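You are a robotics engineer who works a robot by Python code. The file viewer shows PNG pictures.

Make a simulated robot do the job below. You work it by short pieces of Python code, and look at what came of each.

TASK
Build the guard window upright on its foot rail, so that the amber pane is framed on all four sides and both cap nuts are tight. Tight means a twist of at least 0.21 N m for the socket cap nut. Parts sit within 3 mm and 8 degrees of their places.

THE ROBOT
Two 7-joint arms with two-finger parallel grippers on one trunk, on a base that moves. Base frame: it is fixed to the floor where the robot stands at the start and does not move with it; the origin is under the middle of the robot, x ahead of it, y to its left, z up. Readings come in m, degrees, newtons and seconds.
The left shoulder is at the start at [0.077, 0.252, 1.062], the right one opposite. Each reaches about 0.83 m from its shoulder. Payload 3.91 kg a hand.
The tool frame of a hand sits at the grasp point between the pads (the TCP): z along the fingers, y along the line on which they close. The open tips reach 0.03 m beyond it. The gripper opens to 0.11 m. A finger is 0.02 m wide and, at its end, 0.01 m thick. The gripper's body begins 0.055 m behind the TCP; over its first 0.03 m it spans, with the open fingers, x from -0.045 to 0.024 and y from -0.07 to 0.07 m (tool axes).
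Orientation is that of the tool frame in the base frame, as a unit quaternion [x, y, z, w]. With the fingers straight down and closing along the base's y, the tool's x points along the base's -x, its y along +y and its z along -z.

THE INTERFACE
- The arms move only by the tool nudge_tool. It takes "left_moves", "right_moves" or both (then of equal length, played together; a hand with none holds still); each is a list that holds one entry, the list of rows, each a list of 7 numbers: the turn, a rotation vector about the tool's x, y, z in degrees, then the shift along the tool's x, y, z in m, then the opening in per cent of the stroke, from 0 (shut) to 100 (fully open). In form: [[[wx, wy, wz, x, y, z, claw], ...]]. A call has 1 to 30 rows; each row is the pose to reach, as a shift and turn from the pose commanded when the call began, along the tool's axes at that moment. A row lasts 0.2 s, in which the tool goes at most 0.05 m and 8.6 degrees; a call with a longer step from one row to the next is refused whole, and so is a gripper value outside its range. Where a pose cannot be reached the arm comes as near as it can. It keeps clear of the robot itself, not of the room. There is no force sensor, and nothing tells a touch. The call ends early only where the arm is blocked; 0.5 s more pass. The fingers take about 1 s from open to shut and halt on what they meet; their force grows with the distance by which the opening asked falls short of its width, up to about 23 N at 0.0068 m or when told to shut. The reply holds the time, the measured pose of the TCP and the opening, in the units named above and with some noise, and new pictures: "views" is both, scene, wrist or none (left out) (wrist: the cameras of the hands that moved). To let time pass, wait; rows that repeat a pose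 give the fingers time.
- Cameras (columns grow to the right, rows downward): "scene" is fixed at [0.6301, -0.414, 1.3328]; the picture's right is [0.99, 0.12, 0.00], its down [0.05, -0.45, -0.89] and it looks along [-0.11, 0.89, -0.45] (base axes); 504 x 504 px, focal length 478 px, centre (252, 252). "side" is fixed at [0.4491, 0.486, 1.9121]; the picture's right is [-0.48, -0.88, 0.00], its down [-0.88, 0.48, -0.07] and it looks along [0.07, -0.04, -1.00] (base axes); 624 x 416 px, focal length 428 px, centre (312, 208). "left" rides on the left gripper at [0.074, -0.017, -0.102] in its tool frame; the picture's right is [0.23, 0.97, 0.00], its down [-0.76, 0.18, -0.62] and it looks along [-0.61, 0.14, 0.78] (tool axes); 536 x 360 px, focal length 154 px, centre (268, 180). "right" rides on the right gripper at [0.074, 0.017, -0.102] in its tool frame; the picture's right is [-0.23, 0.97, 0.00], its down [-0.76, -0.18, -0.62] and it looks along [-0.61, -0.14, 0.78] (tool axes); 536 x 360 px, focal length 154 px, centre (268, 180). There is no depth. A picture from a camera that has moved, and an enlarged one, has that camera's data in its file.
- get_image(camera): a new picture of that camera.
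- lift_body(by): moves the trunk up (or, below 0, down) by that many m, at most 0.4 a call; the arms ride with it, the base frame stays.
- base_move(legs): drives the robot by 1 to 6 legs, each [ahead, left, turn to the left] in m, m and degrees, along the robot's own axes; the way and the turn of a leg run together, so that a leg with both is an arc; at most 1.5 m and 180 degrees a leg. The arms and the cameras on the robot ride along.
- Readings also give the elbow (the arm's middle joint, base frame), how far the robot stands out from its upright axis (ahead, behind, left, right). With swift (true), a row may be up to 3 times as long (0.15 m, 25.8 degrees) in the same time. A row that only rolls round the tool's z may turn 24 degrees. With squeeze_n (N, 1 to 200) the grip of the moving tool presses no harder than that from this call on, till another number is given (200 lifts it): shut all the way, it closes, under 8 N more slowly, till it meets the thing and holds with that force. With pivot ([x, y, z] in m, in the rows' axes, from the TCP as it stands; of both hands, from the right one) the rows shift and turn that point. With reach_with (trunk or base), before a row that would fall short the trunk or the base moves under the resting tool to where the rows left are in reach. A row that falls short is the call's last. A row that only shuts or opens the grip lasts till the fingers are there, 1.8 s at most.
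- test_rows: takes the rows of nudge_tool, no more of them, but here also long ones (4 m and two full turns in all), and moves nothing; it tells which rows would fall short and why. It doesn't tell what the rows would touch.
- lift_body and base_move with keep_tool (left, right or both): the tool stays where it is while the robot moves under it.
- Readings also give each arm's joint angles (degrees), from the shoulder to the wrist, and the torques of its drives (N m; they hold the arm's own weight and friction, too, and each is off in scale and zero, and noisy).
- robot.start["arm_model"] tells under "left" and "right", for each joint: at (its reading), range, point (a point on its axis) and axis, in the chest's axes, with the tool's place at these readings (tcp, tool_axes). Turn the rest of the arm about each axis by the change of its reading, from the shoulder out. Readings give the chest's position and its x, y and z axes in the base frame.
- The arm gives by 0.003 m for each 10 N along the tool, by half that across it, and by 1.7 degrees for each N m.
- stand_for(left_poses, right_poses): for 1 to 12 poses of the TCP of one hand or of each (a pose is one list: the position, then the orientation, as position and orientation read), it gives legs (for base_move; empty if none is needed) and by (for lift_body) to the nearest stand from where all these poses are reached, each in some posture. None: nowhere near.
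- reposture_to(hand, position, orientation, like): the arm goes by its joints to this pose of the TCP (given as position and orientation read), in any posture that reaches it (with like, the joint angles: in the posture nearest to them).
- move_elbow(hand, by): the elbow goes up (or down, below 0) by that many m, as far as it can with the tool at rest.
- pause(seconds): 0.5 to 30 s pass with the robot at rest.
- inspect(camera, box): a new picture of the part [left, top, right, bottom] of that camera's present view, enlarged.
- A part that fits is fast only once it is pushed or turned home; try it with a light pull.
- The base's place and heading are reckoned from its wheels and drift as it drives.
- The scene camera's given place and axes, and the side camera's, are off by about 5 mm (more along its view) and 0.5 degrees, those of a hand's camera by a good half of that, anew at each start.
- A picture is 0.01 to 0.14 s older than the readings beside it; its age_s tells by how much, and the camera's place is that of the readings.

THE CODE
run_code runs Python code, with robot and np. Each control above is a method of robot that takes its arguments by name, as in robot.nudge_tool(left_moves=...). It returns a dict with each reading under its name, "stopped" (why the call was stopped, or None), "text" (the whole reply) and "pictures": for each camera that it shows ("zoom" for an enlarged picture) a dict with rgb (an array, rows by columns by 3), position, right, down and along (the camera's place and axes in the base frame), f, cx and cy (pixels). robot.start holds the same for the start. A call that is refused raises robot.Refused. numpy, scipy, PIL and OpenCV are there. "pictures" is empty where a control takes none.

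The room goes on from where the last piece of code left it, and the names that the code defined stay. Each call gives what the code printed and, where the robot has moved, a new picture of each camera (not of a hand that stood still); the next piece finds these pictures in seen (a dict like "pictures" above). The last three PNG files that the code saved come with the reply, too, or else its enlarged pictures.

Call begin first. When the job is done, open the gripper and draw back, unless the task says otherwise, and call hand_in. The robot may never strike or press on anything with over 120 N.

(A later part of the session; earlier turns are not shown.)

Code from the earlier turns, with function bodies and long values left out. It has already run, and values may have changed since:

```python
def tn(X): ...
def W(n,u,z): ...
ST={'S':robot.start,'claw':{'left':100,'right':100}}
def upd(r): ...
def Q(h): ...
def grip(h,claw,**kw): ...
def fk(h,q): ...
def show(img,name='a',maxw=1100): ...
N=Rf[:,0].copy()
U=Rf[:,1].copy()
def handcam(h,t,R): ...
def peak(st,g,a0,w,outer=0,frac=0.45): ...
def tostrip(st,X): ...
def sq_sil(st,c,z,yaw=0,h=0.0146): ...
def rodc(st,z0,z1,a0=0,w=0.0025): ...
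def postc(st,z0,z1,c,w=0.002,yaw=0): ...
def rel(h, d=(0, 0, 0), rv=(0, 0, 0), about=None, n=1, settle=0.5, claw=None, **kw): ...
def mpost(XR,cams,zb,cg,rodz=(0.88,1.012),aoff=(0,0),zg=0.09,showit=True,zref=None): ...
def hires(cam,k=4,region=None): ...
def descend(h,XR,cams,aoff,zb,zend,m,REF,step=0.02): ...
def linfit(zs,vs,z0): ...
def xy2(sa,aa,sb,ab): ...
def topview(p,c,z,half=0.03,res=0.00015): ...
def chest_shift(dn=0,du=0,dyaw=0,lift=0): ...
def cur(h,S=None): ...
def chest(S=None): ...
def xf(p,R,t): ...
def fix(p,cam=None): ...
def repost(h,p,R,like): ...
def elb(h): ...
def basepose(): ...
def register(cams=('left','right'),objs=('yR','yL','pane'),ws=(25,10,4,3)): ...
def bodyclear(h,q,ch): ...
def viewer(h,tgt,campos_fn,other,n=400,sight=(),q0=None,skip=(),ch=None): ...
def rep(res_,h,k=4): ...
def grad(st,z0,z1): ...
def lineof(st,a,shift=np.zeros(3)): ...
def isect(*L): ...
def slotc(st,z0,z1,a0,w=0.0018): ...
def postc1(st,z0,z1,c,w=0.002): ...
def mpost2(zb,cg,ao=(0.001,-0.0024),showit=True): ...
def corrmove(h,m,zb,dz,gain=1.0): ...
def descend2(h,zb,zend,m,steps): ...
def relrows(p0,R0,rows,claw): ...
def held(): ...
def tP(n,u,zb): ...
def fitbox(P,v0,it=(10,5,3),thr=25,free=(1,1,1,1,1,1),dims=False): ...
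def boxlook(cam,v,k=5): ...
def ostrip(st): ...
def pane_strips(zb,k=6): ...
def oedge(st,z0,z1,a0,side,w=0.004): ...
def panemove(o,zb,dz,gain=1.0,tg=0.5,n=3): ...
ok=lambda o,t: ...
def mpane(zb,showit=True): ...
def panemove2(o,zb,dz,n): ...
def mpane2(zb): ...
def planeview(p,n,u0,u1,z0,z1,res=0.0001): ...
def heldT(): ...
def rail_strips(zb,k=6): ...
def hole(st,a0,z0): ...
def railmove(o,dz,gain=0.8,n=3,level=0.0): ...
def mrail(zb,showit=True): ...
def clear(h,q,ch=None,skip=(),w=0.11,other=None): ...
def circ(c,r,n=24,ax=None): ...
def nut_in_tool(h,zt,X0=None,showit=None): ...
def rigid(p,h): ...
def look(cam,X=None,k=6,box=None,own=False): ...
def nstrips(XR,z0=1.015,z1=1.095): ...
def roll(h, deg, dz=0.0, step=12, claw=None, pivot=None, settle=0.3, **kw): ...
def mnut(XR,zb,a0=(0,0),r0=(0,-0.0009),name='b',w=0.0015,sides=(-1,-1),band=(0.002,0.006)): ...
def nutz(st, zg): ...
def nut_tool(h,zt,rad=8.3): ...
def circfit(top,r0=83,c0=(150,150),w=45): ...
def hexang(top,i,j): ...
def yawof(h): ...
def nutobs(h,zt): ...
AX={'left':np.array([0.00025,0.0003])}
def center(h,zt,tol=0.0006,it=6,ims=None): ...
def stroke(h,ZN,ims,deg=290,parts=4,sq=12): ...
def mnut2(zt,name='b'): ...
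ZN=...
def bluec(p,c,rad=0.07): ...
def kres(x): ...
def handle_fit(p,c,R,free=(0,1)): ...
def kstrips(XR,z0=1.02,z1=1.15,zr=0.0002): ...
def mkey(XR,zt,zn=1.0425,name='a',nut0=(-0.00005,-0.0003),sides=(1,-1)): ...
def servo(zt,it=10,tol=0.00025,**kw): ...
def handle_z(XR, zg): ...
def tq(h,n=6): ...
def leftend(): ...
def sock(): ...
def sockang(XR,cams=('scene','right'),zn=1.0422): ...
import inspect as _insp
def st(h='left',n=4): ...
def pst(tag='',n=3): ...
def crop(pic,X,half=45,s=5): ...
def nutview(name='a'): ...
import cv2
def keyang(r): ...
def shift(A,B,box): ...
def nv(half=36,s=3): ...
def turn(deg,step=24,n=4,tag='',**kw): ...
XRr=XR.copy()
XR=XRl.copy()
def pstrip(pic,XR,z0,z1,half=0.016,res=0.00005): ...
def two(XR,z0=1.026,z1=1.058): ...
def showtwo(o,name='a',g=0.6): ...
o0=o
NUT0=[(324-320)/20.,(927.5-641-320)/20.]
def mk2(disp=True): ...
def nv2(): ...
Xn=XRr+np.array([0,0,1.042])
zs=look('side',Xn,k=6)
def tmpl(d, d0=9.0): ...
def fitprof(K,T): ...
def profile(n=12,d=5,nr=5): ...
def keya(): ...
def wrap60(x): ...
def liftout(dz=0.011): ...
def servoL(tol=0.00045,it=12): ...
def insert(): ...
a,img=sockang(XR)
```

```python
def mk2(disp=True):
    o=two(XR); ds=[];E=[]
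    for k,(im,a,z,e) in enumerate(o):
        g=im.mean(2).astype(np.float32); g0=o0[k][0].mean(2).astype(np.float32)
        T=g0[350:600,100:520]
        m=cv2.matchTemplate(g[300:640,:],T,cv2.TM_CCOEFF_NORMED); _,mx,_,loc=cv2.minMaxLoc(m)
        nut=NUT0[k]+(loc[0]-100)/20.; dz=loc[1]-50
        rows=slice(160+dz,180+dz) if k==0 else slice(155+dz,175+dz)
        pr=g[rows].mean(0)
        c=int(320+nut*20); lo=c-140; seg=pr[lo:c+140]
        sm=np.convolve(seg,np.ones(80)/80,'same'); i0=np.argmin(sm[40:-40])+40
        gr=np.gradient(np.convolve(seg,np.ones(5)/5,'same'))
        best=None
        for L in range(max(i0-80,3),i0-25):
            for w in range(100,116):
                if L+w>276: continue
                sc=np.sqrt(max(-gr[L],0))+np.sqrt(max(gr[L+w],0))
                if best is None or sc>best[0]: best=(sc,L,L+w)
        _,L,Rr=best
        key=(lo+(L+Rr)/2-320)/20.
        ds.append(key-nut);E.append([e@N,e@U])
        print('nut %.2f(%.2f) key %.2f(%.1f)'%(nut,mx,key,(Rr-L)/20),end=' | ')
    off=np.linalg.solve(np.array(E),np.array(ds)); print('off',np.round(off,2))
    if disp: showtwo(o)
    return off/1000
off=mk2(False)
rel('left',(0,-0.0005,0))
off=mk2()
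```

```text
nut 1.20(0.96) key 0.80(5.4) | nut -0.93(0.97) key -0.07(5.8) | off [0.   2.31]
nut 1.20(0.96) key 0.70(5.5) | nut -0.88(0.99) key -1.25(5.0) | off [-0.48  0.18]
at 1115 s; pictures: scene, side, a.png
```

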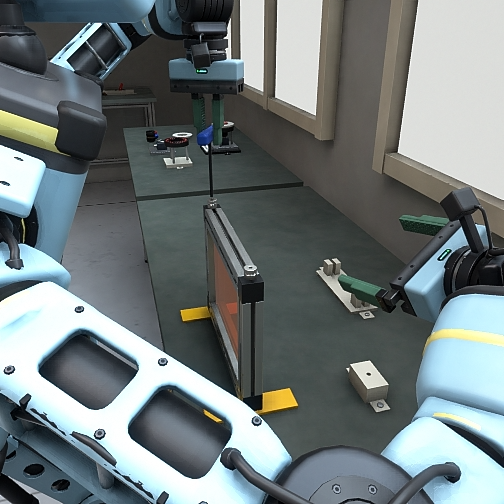

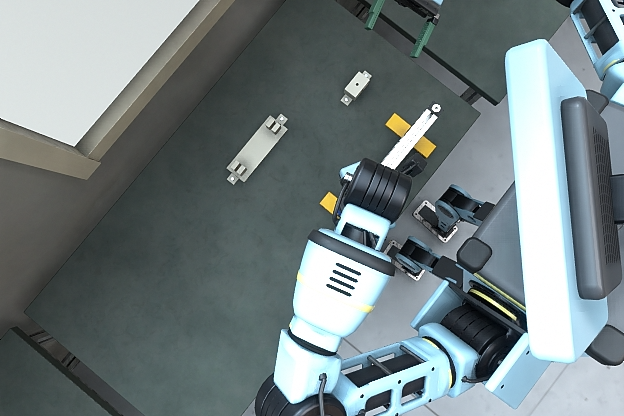

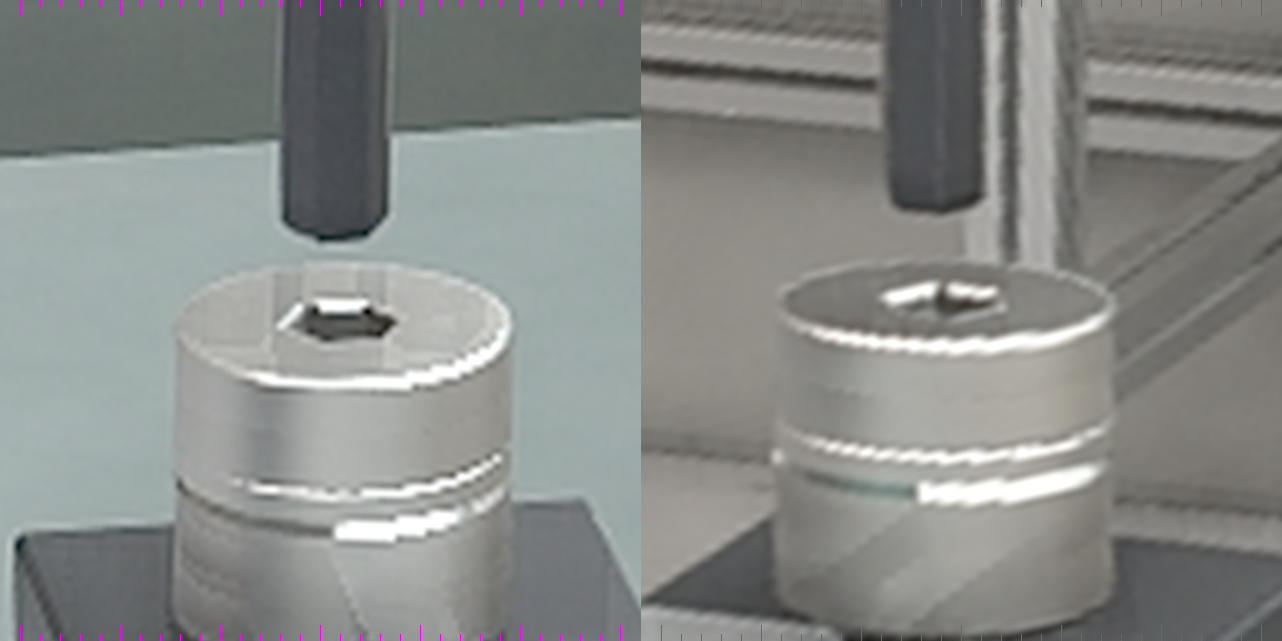

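```python
rel('left',(0.0002,0,0)); mk2(False)
zb=insert(); print(zb,keya())
```

```text
nut 1.20(0.96) key 0.68(5.5) | nut -0.93(0.98) key -1.25(5.0) | off [-0.48  0.32]
z 1.1681 d1 0.17 d4 0.12 t5 -0.07 t6 -0.03
z 1.1664 d1 0.01 d4 -0.18 t5 -0.03 t6 -0.03
z 1.1654 d1 0.04 d4 0.04 t5 -0.17 t6 0.09
z 1.1625 d1 0.40 d4 0.20 t5 -0.10 t6 0.12
z 1.1610 d1 0.20 d4 0.28 t5 -0.09 t6 0.06
z 1.1598 d1 0.10 d4 0.37 t5 -0.08 t6 0.01
z 1.1597 d1 -0.71 d4 0.85 t5 -0.08 t6 0.03
1.1597 31.527938402804153
at 1132 s; pictures: scene, left, side, 3561_zoom.png, 3563_zoom.png
```

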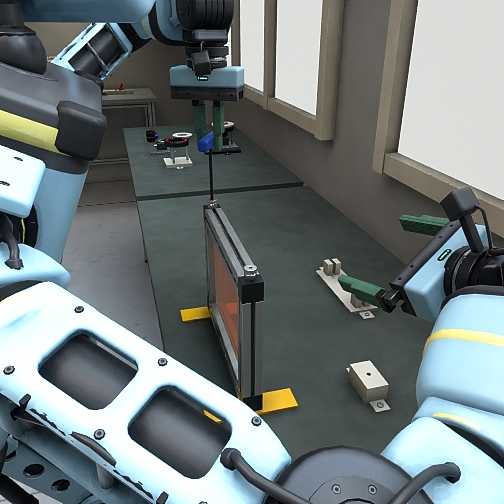

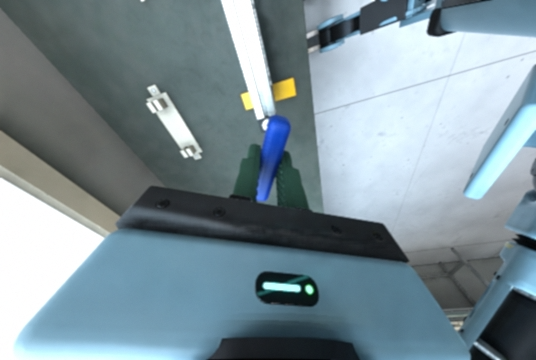

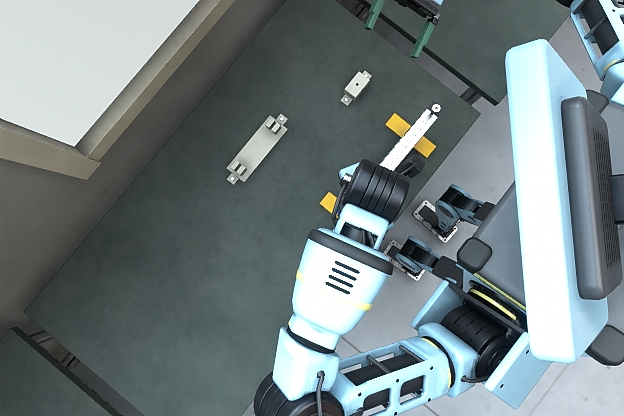

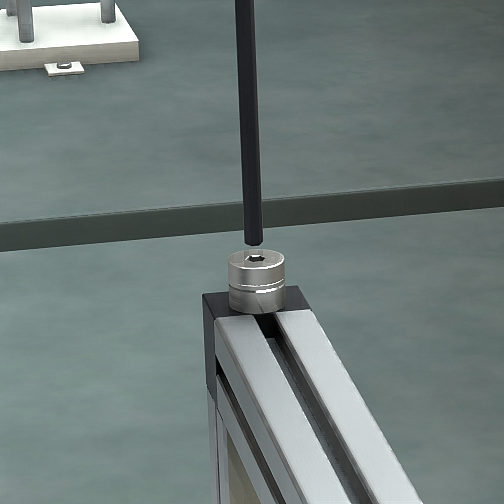

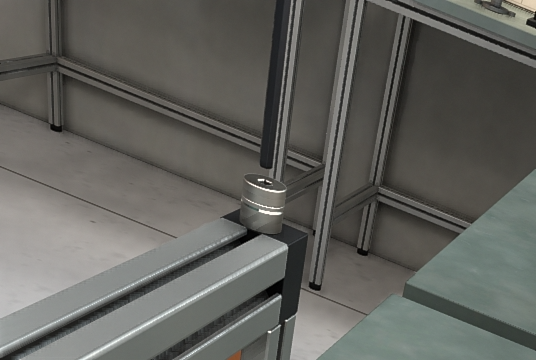

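```python
def gauge(F,deg=24):
    upd(robot.nudge_tool(left_moves=[[[0,0,0,0,0,0,0]]*3],squeeze_n=F))
    s=st('left',2); t0=robot.pause(seconds=0.5)['t']
    r=upd(robot.nudge_tool(left_moves=[[[0,0,deg,0,0,0,0]]]))
    out=[(round(r['t']-t0,2),r['left_gripper_width']*1000,r['left_joint torques'][6])]
    for i in range(3):
        r=robot.get_image(camera='left')
        if 'left_gripper_width' in r: out.append((round(r['t']-t0,2),r['left_gripper_width']*1000,r['left_joint torques'][6]))
    for i in range(4):
        r=robot.pause(seconds=0.5); out.append((round(r['t']-t0,2),r['left_gripper_width']*1000,r['left_joint torques'][6]))
    print('F',F,'w0 %.1f t0 %.2f'%(s['w']*1000,s['T'][6]),[(a,round(b,1),c) for a,b,c in out])
    turn(-deg,step=8,n=2,tag='back')
for F in (8,5,3): gauge(F)
```

```text
F 8 w0 17.6 t0 0.03 [(0.7, 17.6, 0.02), (1.2, 17.6, 0.06), (1.7, 17.6, -0.01), (2.2, 17.6, 0.01), (2.7, 17.6, -0.02)]
back imm w 17.6 t -0.01 key 31.9 j7 136.1 w 17.60  t7 0.050  t5 0.07 t6 0.01 t1 12.05 t4 -4.27 z 1.1615
F 5 w0 17.7 t0 0.03 [(0.7, 17.7, -0.05), (1.2, 17.7, 0.0), (1.7, 17.7, -0.03), (2.2, 17.7, -0.07), (2.7, 17.7, -0.06)]
back imm w 17.7 t  0.08 key 31.4 j7 136.3 w 17.70  t7 0.030  t5 -0.12 t6 -0.04 t1 12.16 t4 -4.31 z 1.1615
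F 3 w0 18.2 t0 0.01 [(0.9, 18.5, -0.08), (1.4, 18.4, 0.0), (1.9, 18.4, -0.04), (2.4, 18.4, 0.0), (2.9, 18.4, -0.05)]
back imm w 18.1 t  0.04 key 31.8 j7 136.4 w 18.10  t7 0.015  t5 -0.09 t6 -0.02 t1 13.09 t4 -5.03 z 1.1601
at 1154 s; pictures: scene, side
```

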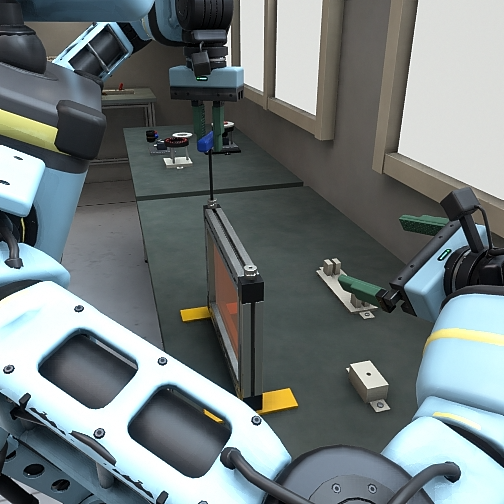

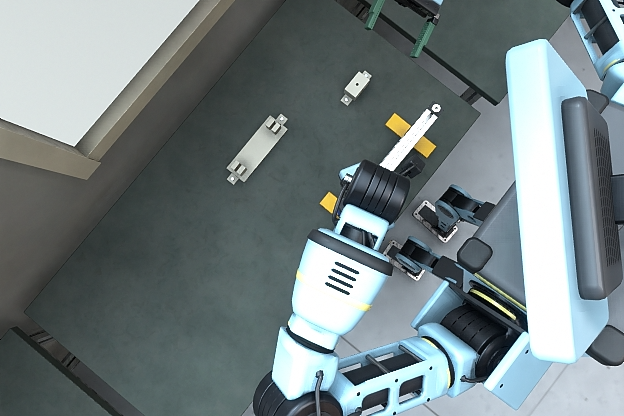

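```python
upd(robot.nudge_tool(left_moves=[[[0,0,0,0,0,0,0]]*3],squeeze_n=200)); s0=pst('full',3)
print(AX if 'AX' in globals() else None, ZN if 'ZN' in globals() else None)
XnR=XRr+np.array([0,0,1.036])
def rightnut_shift(ref=None):
    g=crop(look('scene',XnR,k=6),XnR,90,1).astype(np.float32).mean(2)
    if ref is None: return g
    cc,w=shift(ref,g,(45,60,135,130)); return np.round(w/4.58,2)
ref=rightnut_shift()
for i in range(5):
    rel('left',(0,0,-0.0015)); s=pst('push %.1f'%(1.5*i+1.5),2); sh=rightnut_shift(ref); print('   right nut shift mm',sh)
    if np.abs(sh).max()>0.6: break
```

```text
full key 31.8 j7 136.4 w 17.40  t7 0.033  t5 -0.06 t6 -0.02 t1 13.06 t4 -5.05 z 1.1601
{'left': array([0.0003, 0.0003])} 1.041666666666667
push 1.5 key 31.8 j7 136.4 w 17.40  t7 0.025  t5 -0.10 t6 0.12 t1 11.63 t4 -4.04 z 1.1601
   right nut shift mm [-0.01 -0.  ]
push 3.0 key 31.8 j7 136.5 w 17.40  t7 0.030  t5 -0.06 t6 0.14 t1 10.75 t4 -3.41 z 1.1601
   right nut shift mm [-0.  0.]
push 4.5 key 31.7 j7 136.5 w 17.40  t7 0.035  t5 -0.02 t6 0.24 t1 9.89 t4 -2.88 z 1.1601
   right nut shift mm [-0.  0.]
push 6.0 key 31.7 j7 136.6 w 17.40  t7 0.050  t5 -0.01 t6 0.36 t1 8.59 t4 -1.78 z 1.1601
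   right nut shift mm [0. 0.]
push 7.5 key 31.7 j7 136.6 w 17.40  t7 0.080  t5 0.03 t6 0.42 t1 7.75 t4 -1.47 z 1.1601
   right nut shift mm [-0.  0.]
at 1166 s; pictures: scene, side, 3668_zoom.png, 3674_zoom.png, 3680_zoom.png
```

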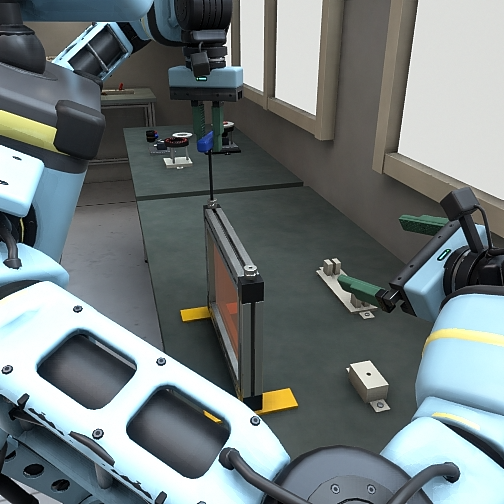

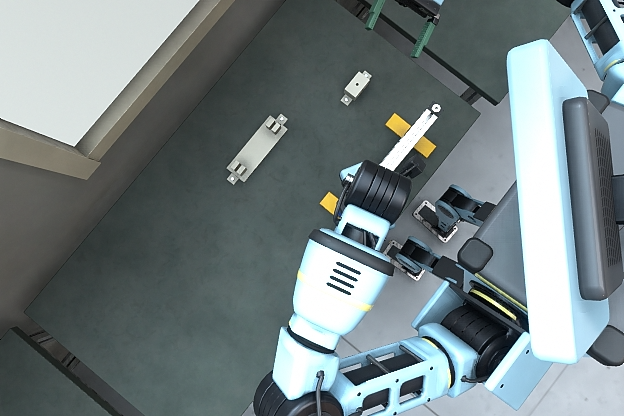

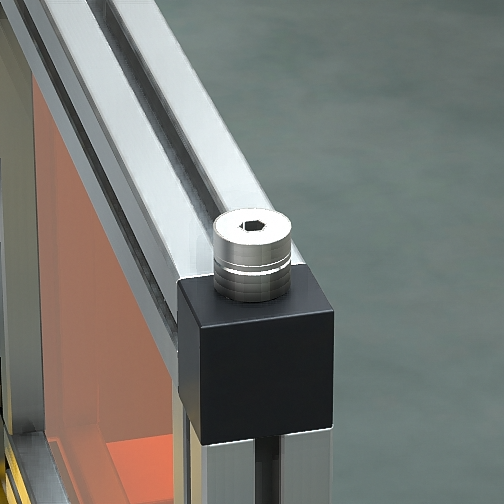

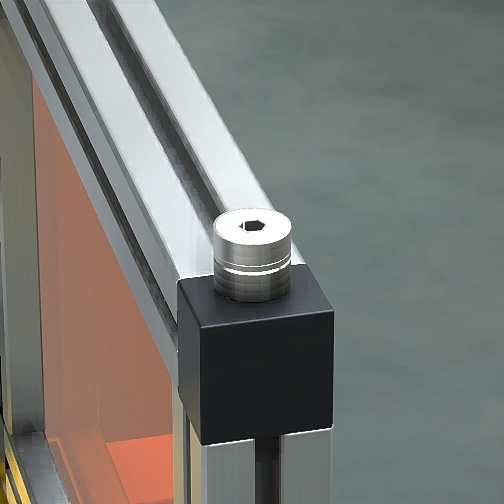

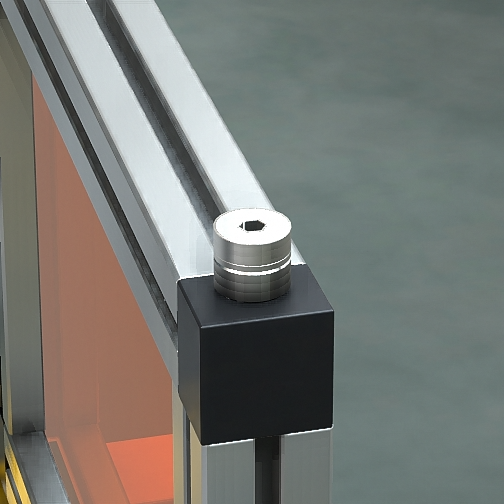

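```python
b=profile(12,5,3); pst('end',2); print(rightnut_shift(ref))
showtwo(two(XR))
```

```text
[27. 22. 17. 12.  7.  2. 57. 52. 47. 42. 37. 32.] [ 0.013 -0.04  -0.1   -0.107  0.007 -0.063 -0.033 -0.027  0.027  0.01   0.03  -0.02 ]
socket 30.0 amp 0.043 base -0.026 rms 0.036 j7 79.0
end key 31.6 j7 78.9 w 17.40  t7 0.010  t5 -0.34 t6 0.24 t1 7.59 t4 -0.86 z 1.1596
[0.01 0.03]
at 1198 s; pictures: scene, left, side, a.png
```

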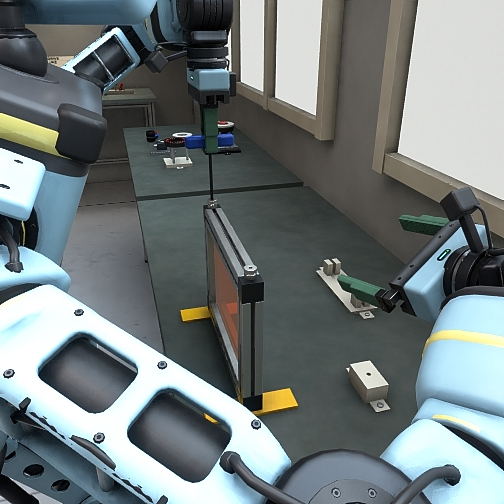

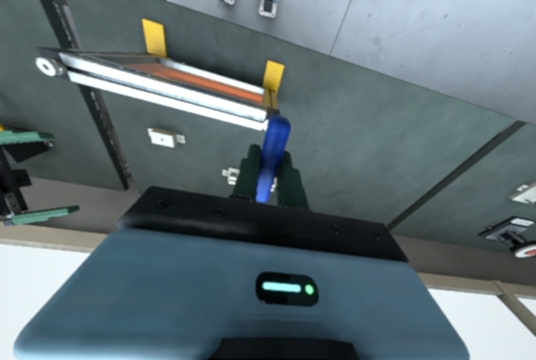

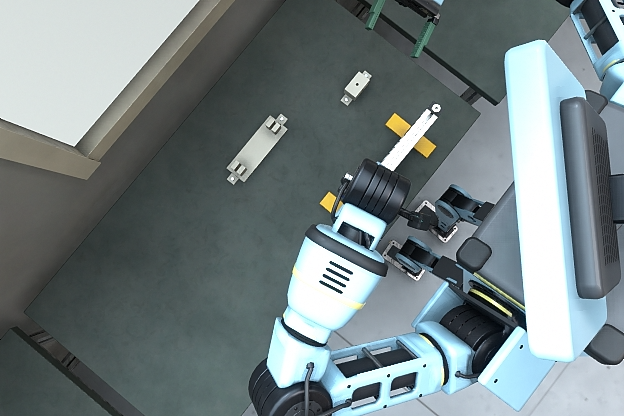

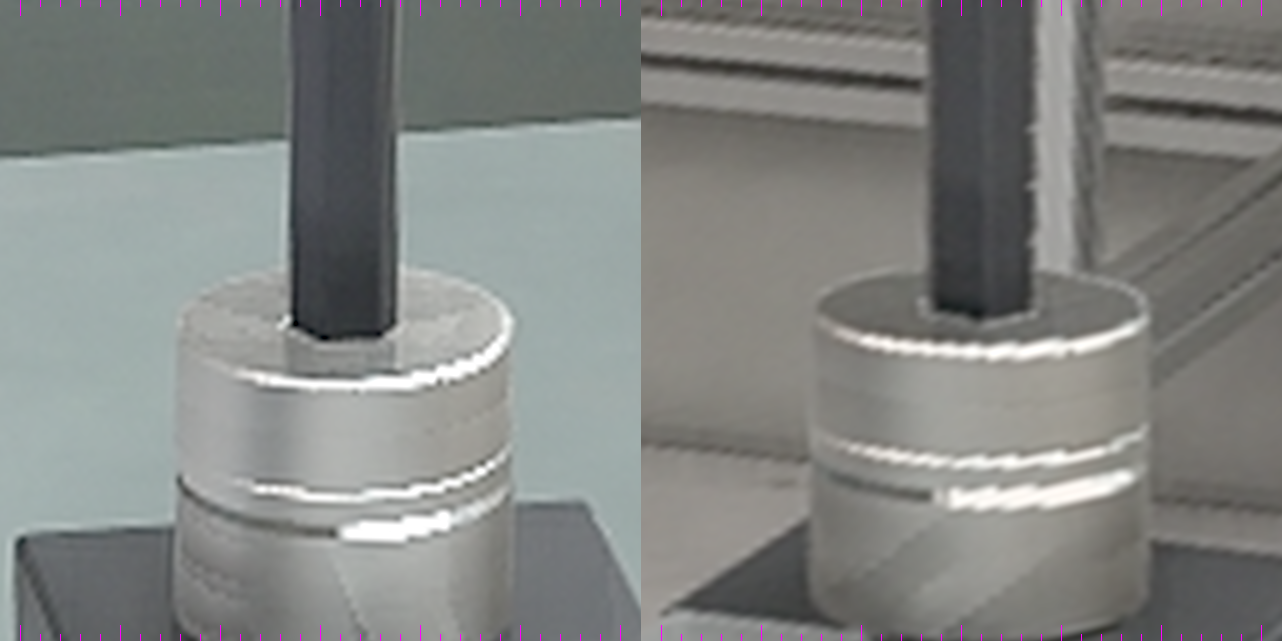

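```python
rel('left',(0,0,0.004),n=2); pst('eased',2)
try:
    r=upd(robot.nudge_tool(left_moves=[[[0,0,60,0,0,0,0]]*2],swift=True)); print('one row ok',r['t'],r['stopped'])
except robot.Refused as e:
    print('refused',e)
    r=upd(robot.nudge_tool(left_moves=[[[0,0,a,0,0,0,0] for a in (25.5,51,60,60)]],swift=True)); print(r['t'],r['stopped'])
pst('after',3); print(rightnut_shift(ref))
b=profile(12,5,4)
```

```text
eased key 31.6 j7 79.2 w 17.40  t7 0.020  t5 0.04 t6 0.30 t1 10.44 t4 -2.91 z 1.1596
refused row 1 steps farther than a row can; nothing moved
1201.4 None
after key 31.8 j7 21.7 w 17.40  t7 0.037  t5 -0.35 t6 0.23 t1 11.66 t4 -3.20 z 1.1595
[0.01 0.04]
[27. 22. 17. 12.  7.  2. 57. 52. 47. 42. 37. 32.] [-0.003 -0.002 -0.015 -0.045 -0.04  -0.04  -0.028 -0.005  0.055  0.08   0.08   0.04 ]
socket 22.0 amp 0.068 base 0.007 rms 0.017 j7 -36.3
at 1241 s; pictures: scene, left, side, 3761_zoom.png
```

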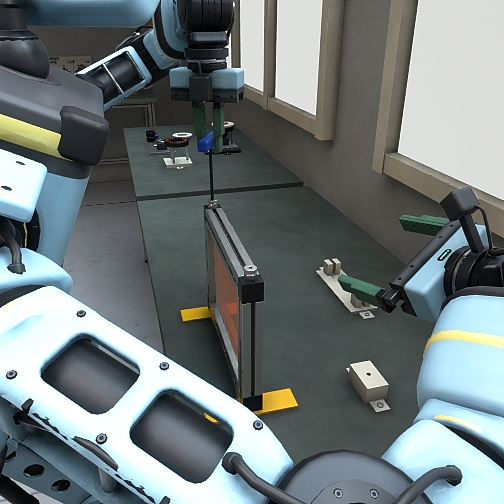

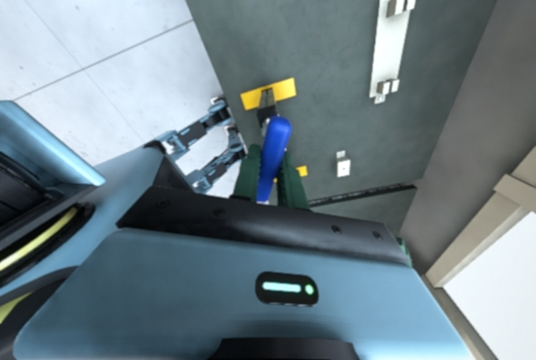

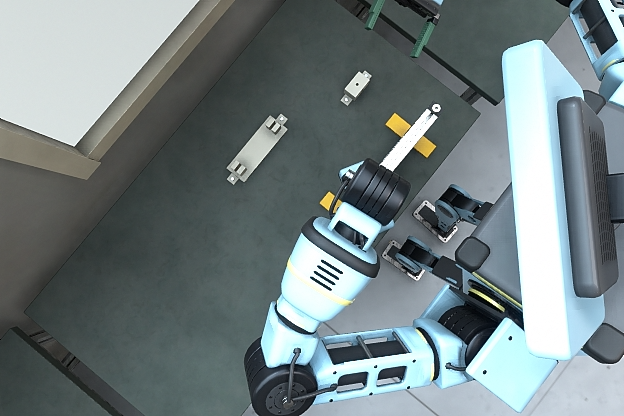

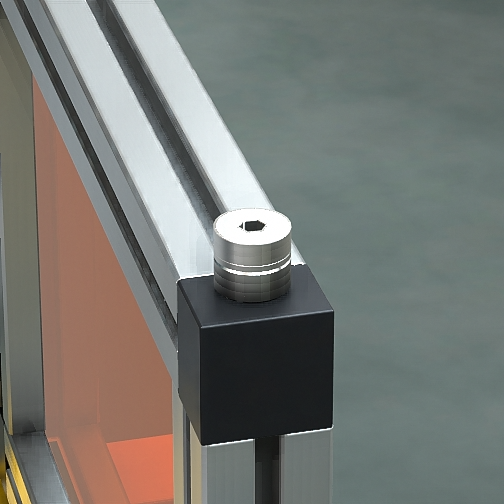

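```python
turn(wrap60(keya()-22),step=5,n=2)
def hyst(cyc=3,d=5,n=4):
    upd(robot.nudge_tool(left_moves=[[[0,0,-d/2,0,0,0,0]]]))
    A=[];B=[];Ai=[];Bi=[]
    for i in range(cyc):
        r=upd(robot.nudge_tool(left_moves=[[[0,0,d,0,0,0,0]]])); Ai.append(r['left_joint torques'][6]); s=st('left',n); A.append(s['T'][6])
        r=upd(robot.nudge_tool(left_moves=[[[0,0,-d,0,0,0,0]]])); Bi.append(r['left_joint torques'][6]); s=st('left',n); B.append(s['T'][6])
    upd(robot.nudge_tool(left_moves=[[[0,0,d/2,0,0,0,0]]]))
    print('t1 %.1f t4 %.1f z %.4f cw'%(s['T'][0],s['T'][3],s['p'][2]),np.round(A,3),'ccw',np.round(B,3),'imm',Ai,Bi,'half diff %.3f'%((np.mean(B)-np.mean(A))/2))
hyst()
rel('left',(0,0,-0.004),n=2); hyst()
rel('left',(0,0,-0.003),n=2); hyst()
print(rightnut_shift(ref))
```

```text
imm w 17.3 t -0.07 key 22.2 j7 -45.2 w 17.30  t7 -0.010  t5 -0.13 t6 0.23 t1 11.96 t4 -2.65 z 1.1590
t1 11.4 t4 -2.4 z 1.1568 cw [ 0.02  -0.032 -0.025] ccw [0.04  0.035 0.028] imm [-0.04, -0.06, -0.07] [0.12, 0.1, 0.06] half diff 0.023
t1 8.4 t4 -0.4 z 1.1567 cw [-0.048 -0.055 -0.035] ccw [0.07  0.09  0.092] imm [-0.12, -0.1, 0.02] [0.21, 0.17, 0.14] half diff 0.065
t1 9.0 t4 -1.1 z 1.1517 cw [-0.07   0.01  -0.048] ccw [0.097 0.065 0.045] imm [-0.13, -0.11, -0.11] [0.19, 0.16, 0.14] half diff 0.052
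[0.1  0.13]
at 1296 s; pictures: scene, left, side, 3940_zoom.png
```

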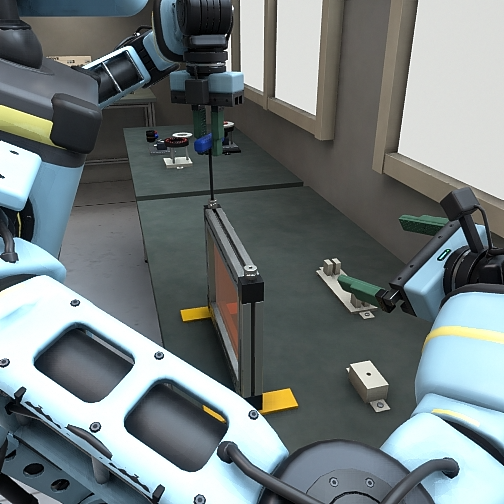

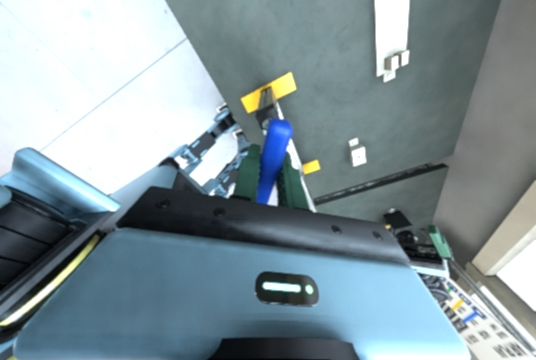

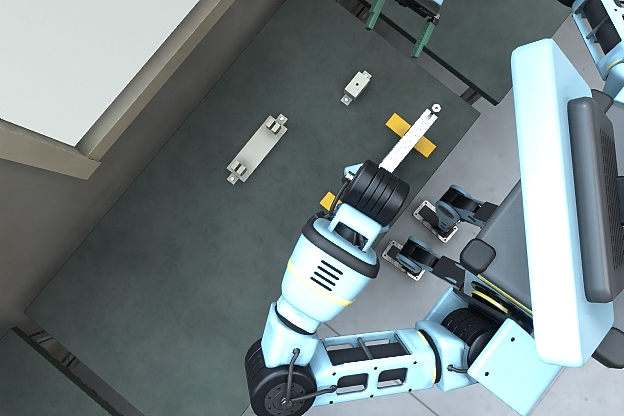

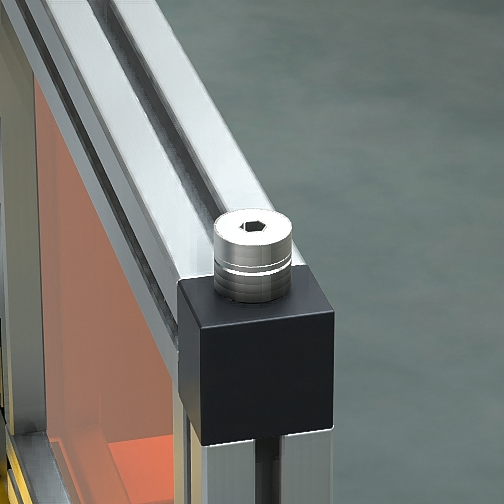

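```python
rel('left',(0,0,0.004),n=2); pst('eased',3)
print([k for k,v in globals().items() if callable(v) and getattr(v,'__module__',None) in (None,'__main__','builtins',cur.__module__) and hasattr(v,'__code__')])
pg=cur('left')[0]
zA=look('scene',pg+np.array([0,0,0.02]),k=5)
zB=look('scene',W(0.002,-0.13,0.81),k=5)
show(np.hstack([zA['rgb'],zB['rgb']]),'a')
zC=look('right',W(0.002,-0.11,0.81),k=4); show(zC['rgb'],'b')
zD=look('right',pg+np.array([0,0,0.02]),k=5); show(zD['rgb'],'c')
```

```text
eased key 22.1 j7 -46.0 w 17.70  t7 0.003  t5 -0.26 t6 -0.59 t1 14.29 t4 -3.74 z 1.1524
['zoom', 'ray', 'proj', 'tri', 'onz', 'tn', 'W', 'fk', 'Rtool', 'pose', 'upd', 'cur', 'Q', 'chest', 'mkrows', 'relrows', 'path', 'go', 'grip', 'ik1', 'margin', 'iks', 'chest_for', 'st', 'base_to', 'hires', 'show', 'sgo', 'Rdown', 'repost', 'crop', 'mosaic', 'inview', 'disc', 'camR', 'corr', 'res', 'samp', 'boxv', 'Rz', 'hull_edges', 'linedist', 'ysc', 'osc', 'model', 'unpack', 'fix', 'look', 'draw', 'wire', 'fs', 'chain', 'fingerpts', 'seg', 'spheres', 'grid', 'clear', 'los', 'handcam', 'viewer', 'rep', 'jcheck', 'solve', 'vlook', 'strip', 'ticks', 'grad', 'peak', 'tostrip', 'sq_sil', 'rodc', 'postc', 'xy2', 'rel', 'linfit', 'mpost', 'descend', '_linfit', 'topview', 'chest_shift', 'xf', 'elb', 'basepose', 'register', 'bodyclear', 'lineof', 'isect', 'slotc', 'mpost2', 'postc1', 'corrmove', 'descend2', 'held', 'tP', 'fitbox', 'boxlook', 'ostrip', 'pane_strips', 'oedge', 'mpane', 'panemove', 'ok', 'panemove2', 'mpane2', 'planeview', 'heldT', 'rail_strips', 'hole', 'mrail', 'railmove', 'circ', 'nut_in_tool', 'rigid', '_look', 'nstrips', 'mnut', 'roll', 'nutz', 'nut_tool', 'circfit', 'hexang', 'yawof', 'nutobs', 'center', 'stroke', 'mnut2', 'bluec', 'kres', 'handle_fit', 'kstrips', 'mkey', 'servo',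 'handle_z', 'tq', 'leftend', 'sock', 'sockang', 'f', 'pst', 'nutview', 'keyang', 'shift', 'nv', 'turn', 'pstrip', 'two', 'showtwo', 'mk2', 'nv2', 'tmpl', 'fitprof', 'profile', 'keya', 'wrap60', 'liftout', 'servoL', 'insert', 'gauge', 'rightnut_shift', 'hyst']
at 1299 s; pictures: scene, side, a.png, b.png, c.png
```

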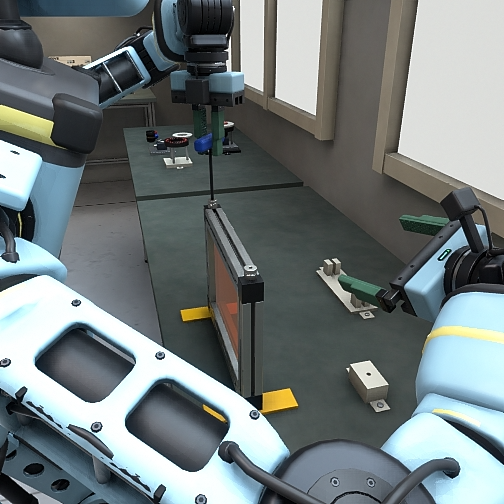

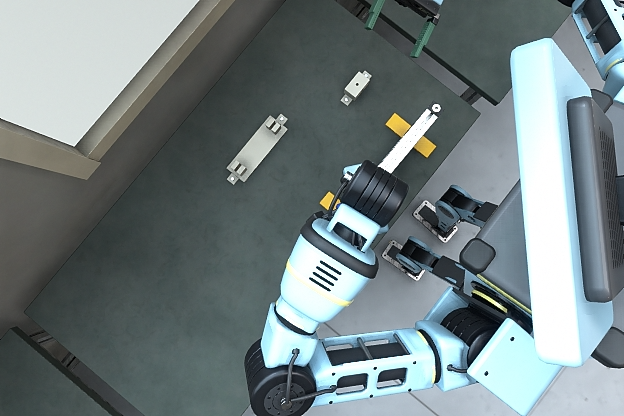

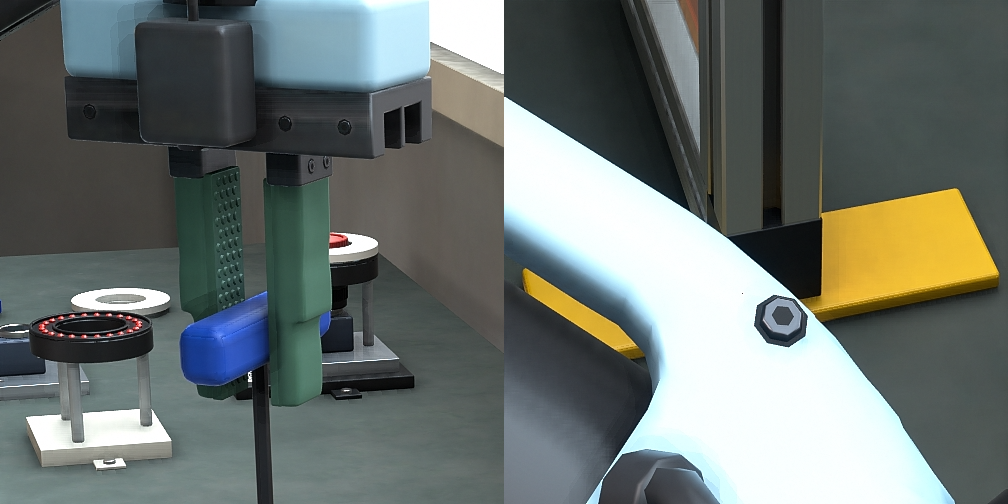

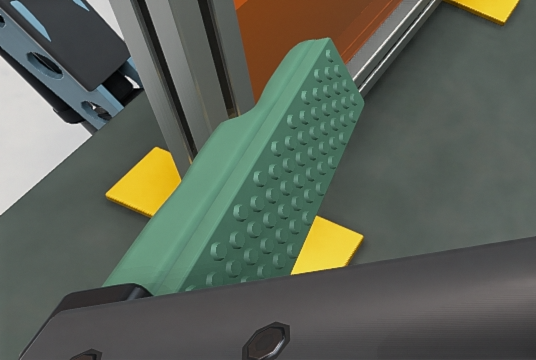

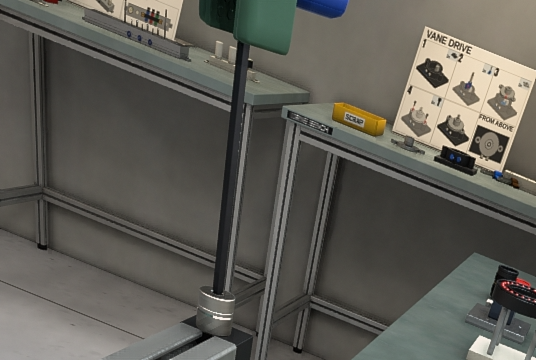

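```python
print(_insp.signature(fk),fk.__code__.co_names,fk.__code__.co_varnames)
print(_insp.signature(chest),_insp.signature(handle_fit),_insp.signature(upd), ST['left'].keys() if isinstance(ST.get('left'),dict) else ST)
def shaftline(XR,zs=(1.05,1.075,1.10)):
    res=[]
    pics={c:look(c,XR+np.array([0,0,1.078]),k=6 if c=='scene' else 5) for c in ('scene','right')}
    ims=[]
    for c in pics:
        im,a,z,e=pstrip(pics[c],XR.copy(),1.025,1.135,half=0.014,res=0.000125)
        v=(255*(im/255)**0.6).astype(np.uint8)
        v[::8,len(a)//2]=(255,0,255); ims.append(v)
    return np.hstack(ims)
p,R=cur('left'); print(tn(p), np.degrees([R[:,2]@N,R[:,2]@U]))
show(shaftline(W(0.003,0.1338,0)),'a')
```

```text
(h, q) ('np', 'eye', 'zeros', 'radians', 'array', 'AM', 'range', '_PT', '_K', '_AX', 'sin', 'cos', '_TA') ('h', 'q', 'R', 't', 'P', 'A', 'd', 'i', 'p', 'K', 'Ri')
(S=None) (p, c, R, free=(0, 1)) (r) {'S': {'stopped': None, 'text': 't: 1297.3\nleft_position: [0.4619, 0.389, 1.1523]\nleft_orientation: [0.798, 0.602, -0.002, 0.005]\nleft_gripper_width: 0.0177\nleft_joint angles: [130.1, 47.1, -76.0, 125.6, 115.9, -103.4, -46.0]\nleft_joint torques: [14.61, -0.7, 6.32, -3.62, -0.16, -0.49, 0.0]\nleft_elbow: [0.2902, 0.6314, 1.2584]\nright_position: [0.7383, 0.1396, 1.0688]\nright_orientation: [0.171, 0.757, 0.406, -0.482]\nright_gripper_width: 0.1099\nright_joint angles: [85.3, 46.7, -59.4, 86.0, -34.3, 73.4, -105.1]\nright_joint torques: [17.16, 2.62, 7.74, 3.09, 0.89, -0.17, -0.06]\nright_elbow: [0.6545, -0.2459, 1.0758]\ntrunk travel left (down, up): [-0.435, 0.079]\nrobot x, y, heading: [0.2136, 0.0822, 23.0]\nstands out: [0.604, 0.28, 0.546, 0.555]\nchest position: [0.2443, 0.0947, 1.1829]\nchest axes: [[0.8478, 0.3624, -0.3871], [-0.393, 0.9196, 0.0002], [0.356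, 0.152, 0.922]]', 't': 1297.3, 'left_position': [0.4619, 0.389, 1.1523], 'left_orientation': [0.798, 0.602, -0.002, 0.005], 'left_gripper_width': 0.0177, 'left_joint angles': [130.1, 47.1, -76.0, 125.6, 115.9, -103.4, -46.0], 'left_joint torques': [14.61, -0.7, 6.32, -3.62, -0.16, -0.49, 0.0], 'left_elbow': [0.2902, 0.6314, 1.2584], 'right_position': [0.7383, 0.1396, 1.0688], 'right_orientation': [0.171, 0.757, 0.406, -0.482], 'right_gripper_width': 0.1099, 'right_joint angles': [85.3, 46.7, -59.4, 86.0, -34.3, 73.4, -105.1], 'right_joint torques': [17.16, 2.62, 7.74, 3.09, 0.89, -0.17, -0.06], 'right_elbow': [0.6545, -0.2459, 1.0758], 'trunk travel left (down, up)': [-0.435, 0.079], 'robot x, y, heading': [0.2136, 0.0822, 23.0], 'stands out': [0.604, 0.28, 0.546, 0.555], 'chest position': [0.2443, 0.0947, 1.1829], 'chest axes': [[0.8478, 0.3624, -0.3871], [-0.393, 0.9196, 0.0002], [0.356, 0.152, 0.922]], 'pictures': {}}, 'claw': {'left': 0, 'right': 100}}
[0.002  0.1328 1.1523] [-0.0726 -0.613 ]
at 1299 s; pictures: a.png
```

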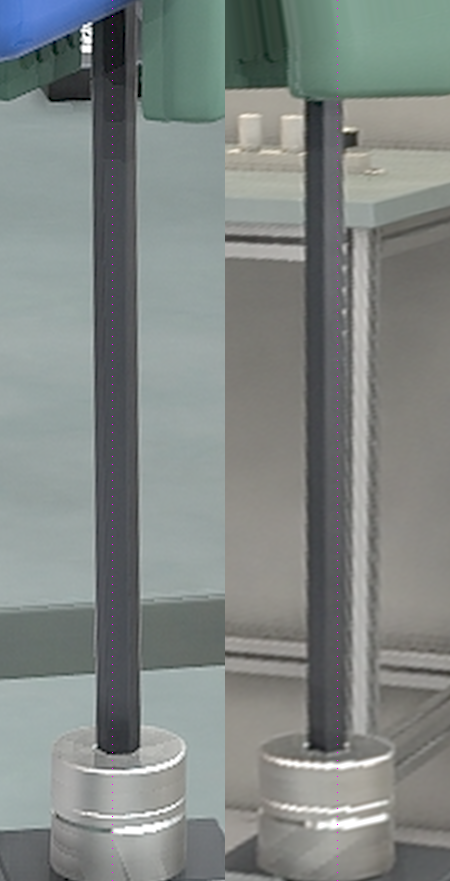

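```python
out=fk('left',Q('left')); print([np.shape(x) for x in out]); ch=chest(); print([np.shape(x) for x in ch])
def jacz():
    q=np.array(Q('left'),float); Rc=[x for x in chest() if np.shape(x)==(3,3)][0]
    def pos(q):
        o=fk('left',q); return [x for x in o if np.shape(x)==(3,)][0]
    J=np.array([(pos(q+0.1*np.eye(7)[i])-pos(q-0.1*np.eye(7)[i]))/np.radians(0.2) for i in range(7)]).T
    return (Rc@J)[2]
print(np.round(jacz(),3))
```

```text
[(3,), (3, 3), (7, 3), (7, 3)]
[(3,), (3, 3)]
[ 0.296  0.02   0.261 -0.123  0.     0.002 -0.   ]
at 1299 s; pictures: none, as the robot has not moved
```

```python
upd(robot.nudge_tool(left_moves=[[[0,0,0,0,0,0,0]]*3],squeeze_n=4)); s=pst('4N',2); z0=s['p'][2]; zc=z0
for i in range(9):
    rel('left',(0,0,-0.005),n=2); zc-=0.005
    s=pst('cmd %.4f'%zc,1); print('    ',np.round(tn(cur('left')[0]),4))
    if s['p'][2]-zc>0.004 or abs(s['w']-0.018)>0.0015: break
pg=cur('left')[0]
zA=look('scene',pg+np.array([0,0,0.02]),k=5); show(zA['rgb'],'a'); print(rightnut_shift(ref))
```

```text
4N key 22.0 j7 -45.8 w 17.70  t7 0.025  t5 -0.15 t6 -0.20 t1 14.47 t4 -3.50 z 1.1523
cmd 1.1473 key 22.0 j7 -45.8 w 17.80  t7 0.000  t5 0.00 t6 -0.11 t1 12.70 t4 -2.65 z 1.1498
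     [0.0028 0.1321 1.1498]
cmd 1.1423 key 22.0 j7 -45.8 w 17.90  t7 -0.010  t5 0.09 t6 -0.17 t1 12.64 t4 -2.55 z 1.1442
     [0.0022 0.1333 1.1443]
cmd 1.1373 key 22.0 j7 -45.8 w 17.90  t7 -0.020  t5 0.05 t6 -0.23 t1 12.56 t4 -2.47 z 1.1388
     [0.0019 0.134  1.1389]
cmd 1.1323 key 22.0 j7 -45.5 w 17.90  t7 -0.010  t5 0.10 t6 -0.15 t1 12.56 t4 -2.45 z 1.1330
     [0.0007 0.1319 1.133 ]
cmd 1.1273 key 22.0 j7 -45.5 w 17.90  t7 0.040  t5 0.03 t6 -0.14 t1 12.52 t4 -2.42 z 1.1295
     [0.0019 0.1334 1.1295]
cmd 1.1223 key 22.0 j7 -45.4 w 18.20  t7 -0.030  t5 -0.12 t6 -0.08 t1 11.99 t4 -1.87 z 1.1252
     [0.0011 0.1334 1.1254]
cmd 1.1173 key 22.0 j7 -45.3 w 17.90  t7 -0.010  t5 0.02 t6 -0.14 t1 12.77 t4 -2.30 z 1.1197
     [0.0026 0.1333 1.1197]
cmd 1.1123 key 22.1 j7 -45.6 w 17.80  t7 0.040  t5 -0.04 t6 -0.19 t1 14.47 t4 -3.32 z 1.1134
     [0.0015 0.1322 1.1133]
cmd 1.1073 key 22.0 j7 -45.5 w 17.80  t7 0.060  t5 -0.05 t6 -0.10 t1 12.77 t4 -2.35 z 1.1098
     [0.0022 0.1331 1.1099]
[0.09 0.12]
at 1317 s; pictures: scene, left, side, a.png
```

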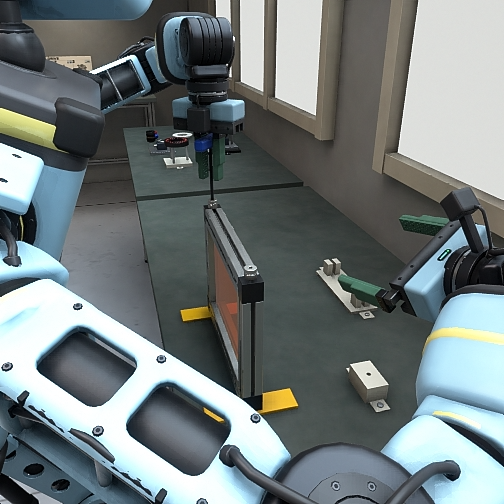

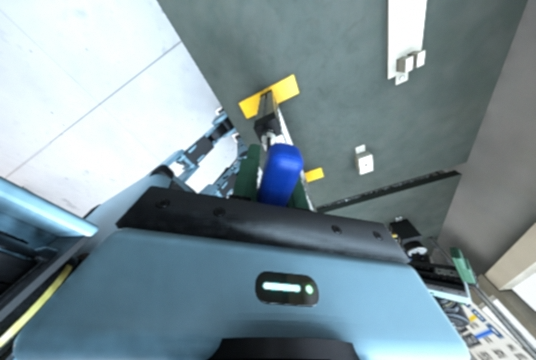

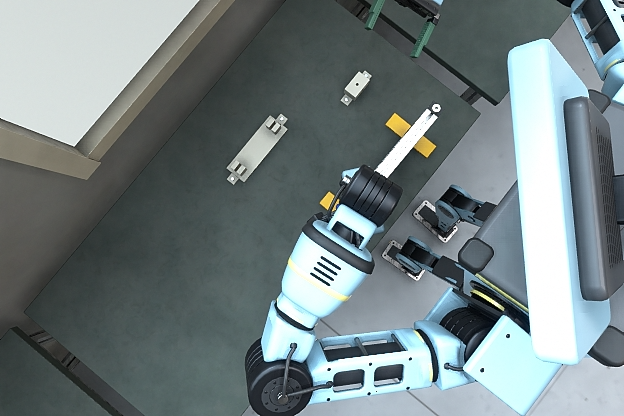

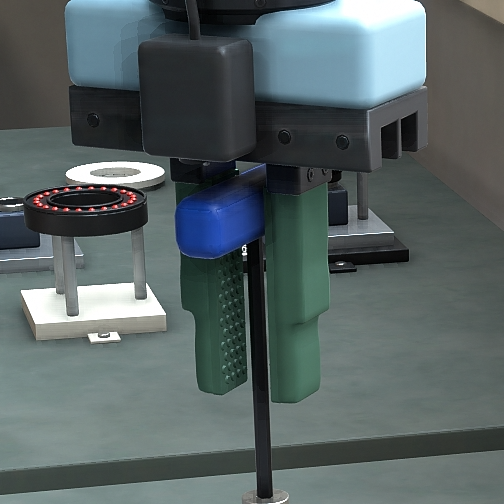

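```python
for i in range(7):
    rel('left',(0,0,-0.002)); zc-=0.002
    s=pst('cmd %.4f'%zc,2); print('    ',np.round(tn(cur('left')[0]),4))
    if s['T'][0]<10.8 or abs(s['w']-0.018)>0.0015: break
pg=cur('left')[0]
zA=look('scene',pg+np.array([0,0,0.02]),k=5); show(zA['rgb'],'a'); print(rightnut_shift(ref))
show(shaftline(W(0.003,0.1338,0)),'b')
```

```text
cmd 1.1053 key 22.0 j7 -45.4 w 18.00  t7 0.000  t5 -0.05 t6 -0.11 t1 12.71 t4 -2.35 z 1.1094
     [0.0028 0.1332 1.1095]
cmd 1.1033 key 22.0 j7 -45.2 w 17.70  t7 0.020  t5 -0.06 t6 -0.06 t1 12.86 t4 -2.26 z 1.1056
     [0.0031 0.1319 1.1058]
cmd 1.1013 key 22.0 j7 -45.4 w 17.80  t7 0.055  t5 -0.04 t6 -0.07 t1 12.82 t4 -2.17 z 1.1045
     [0.0035 0.1331 1.1046]
cmd 1.0993 key 22.1 j7 -45.4 w 17.80  t7 -0.010  t5 -0.06 t6 -0.10 t1 12.66 t4 -2.16 z 1.1018
     [0.0012 0.1332 1.1019]
cmd 1.0973 key 22.1 j7 -45.3 w 17.80  t7 0.015  t5 -0.04 t6 -0.10 t1 12.66 t4 -2.21 z 1.0996
     [0.0014 0.1324 1.0996]
cmd 1.0953 key 21.9 j7 -45.3 w 17.80  t7 0.060  t5 0.04 t6 -0.03 t1 11.14 t4 -1.31 z 1.0995
     [0.0018 0.1321 1.0995]
cmd 1.0933 key 22.1 j7 -45.3 w 17.80  t7 0.090  t5 -0.07 t6 0.03 t1 9.38 t4 -0.69 z 1.0996
     [0.0019 0.1324 1.0996]
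[0.09 0.12]
at 1331 s; pictures: scene, left, side, a.png, b.png
```

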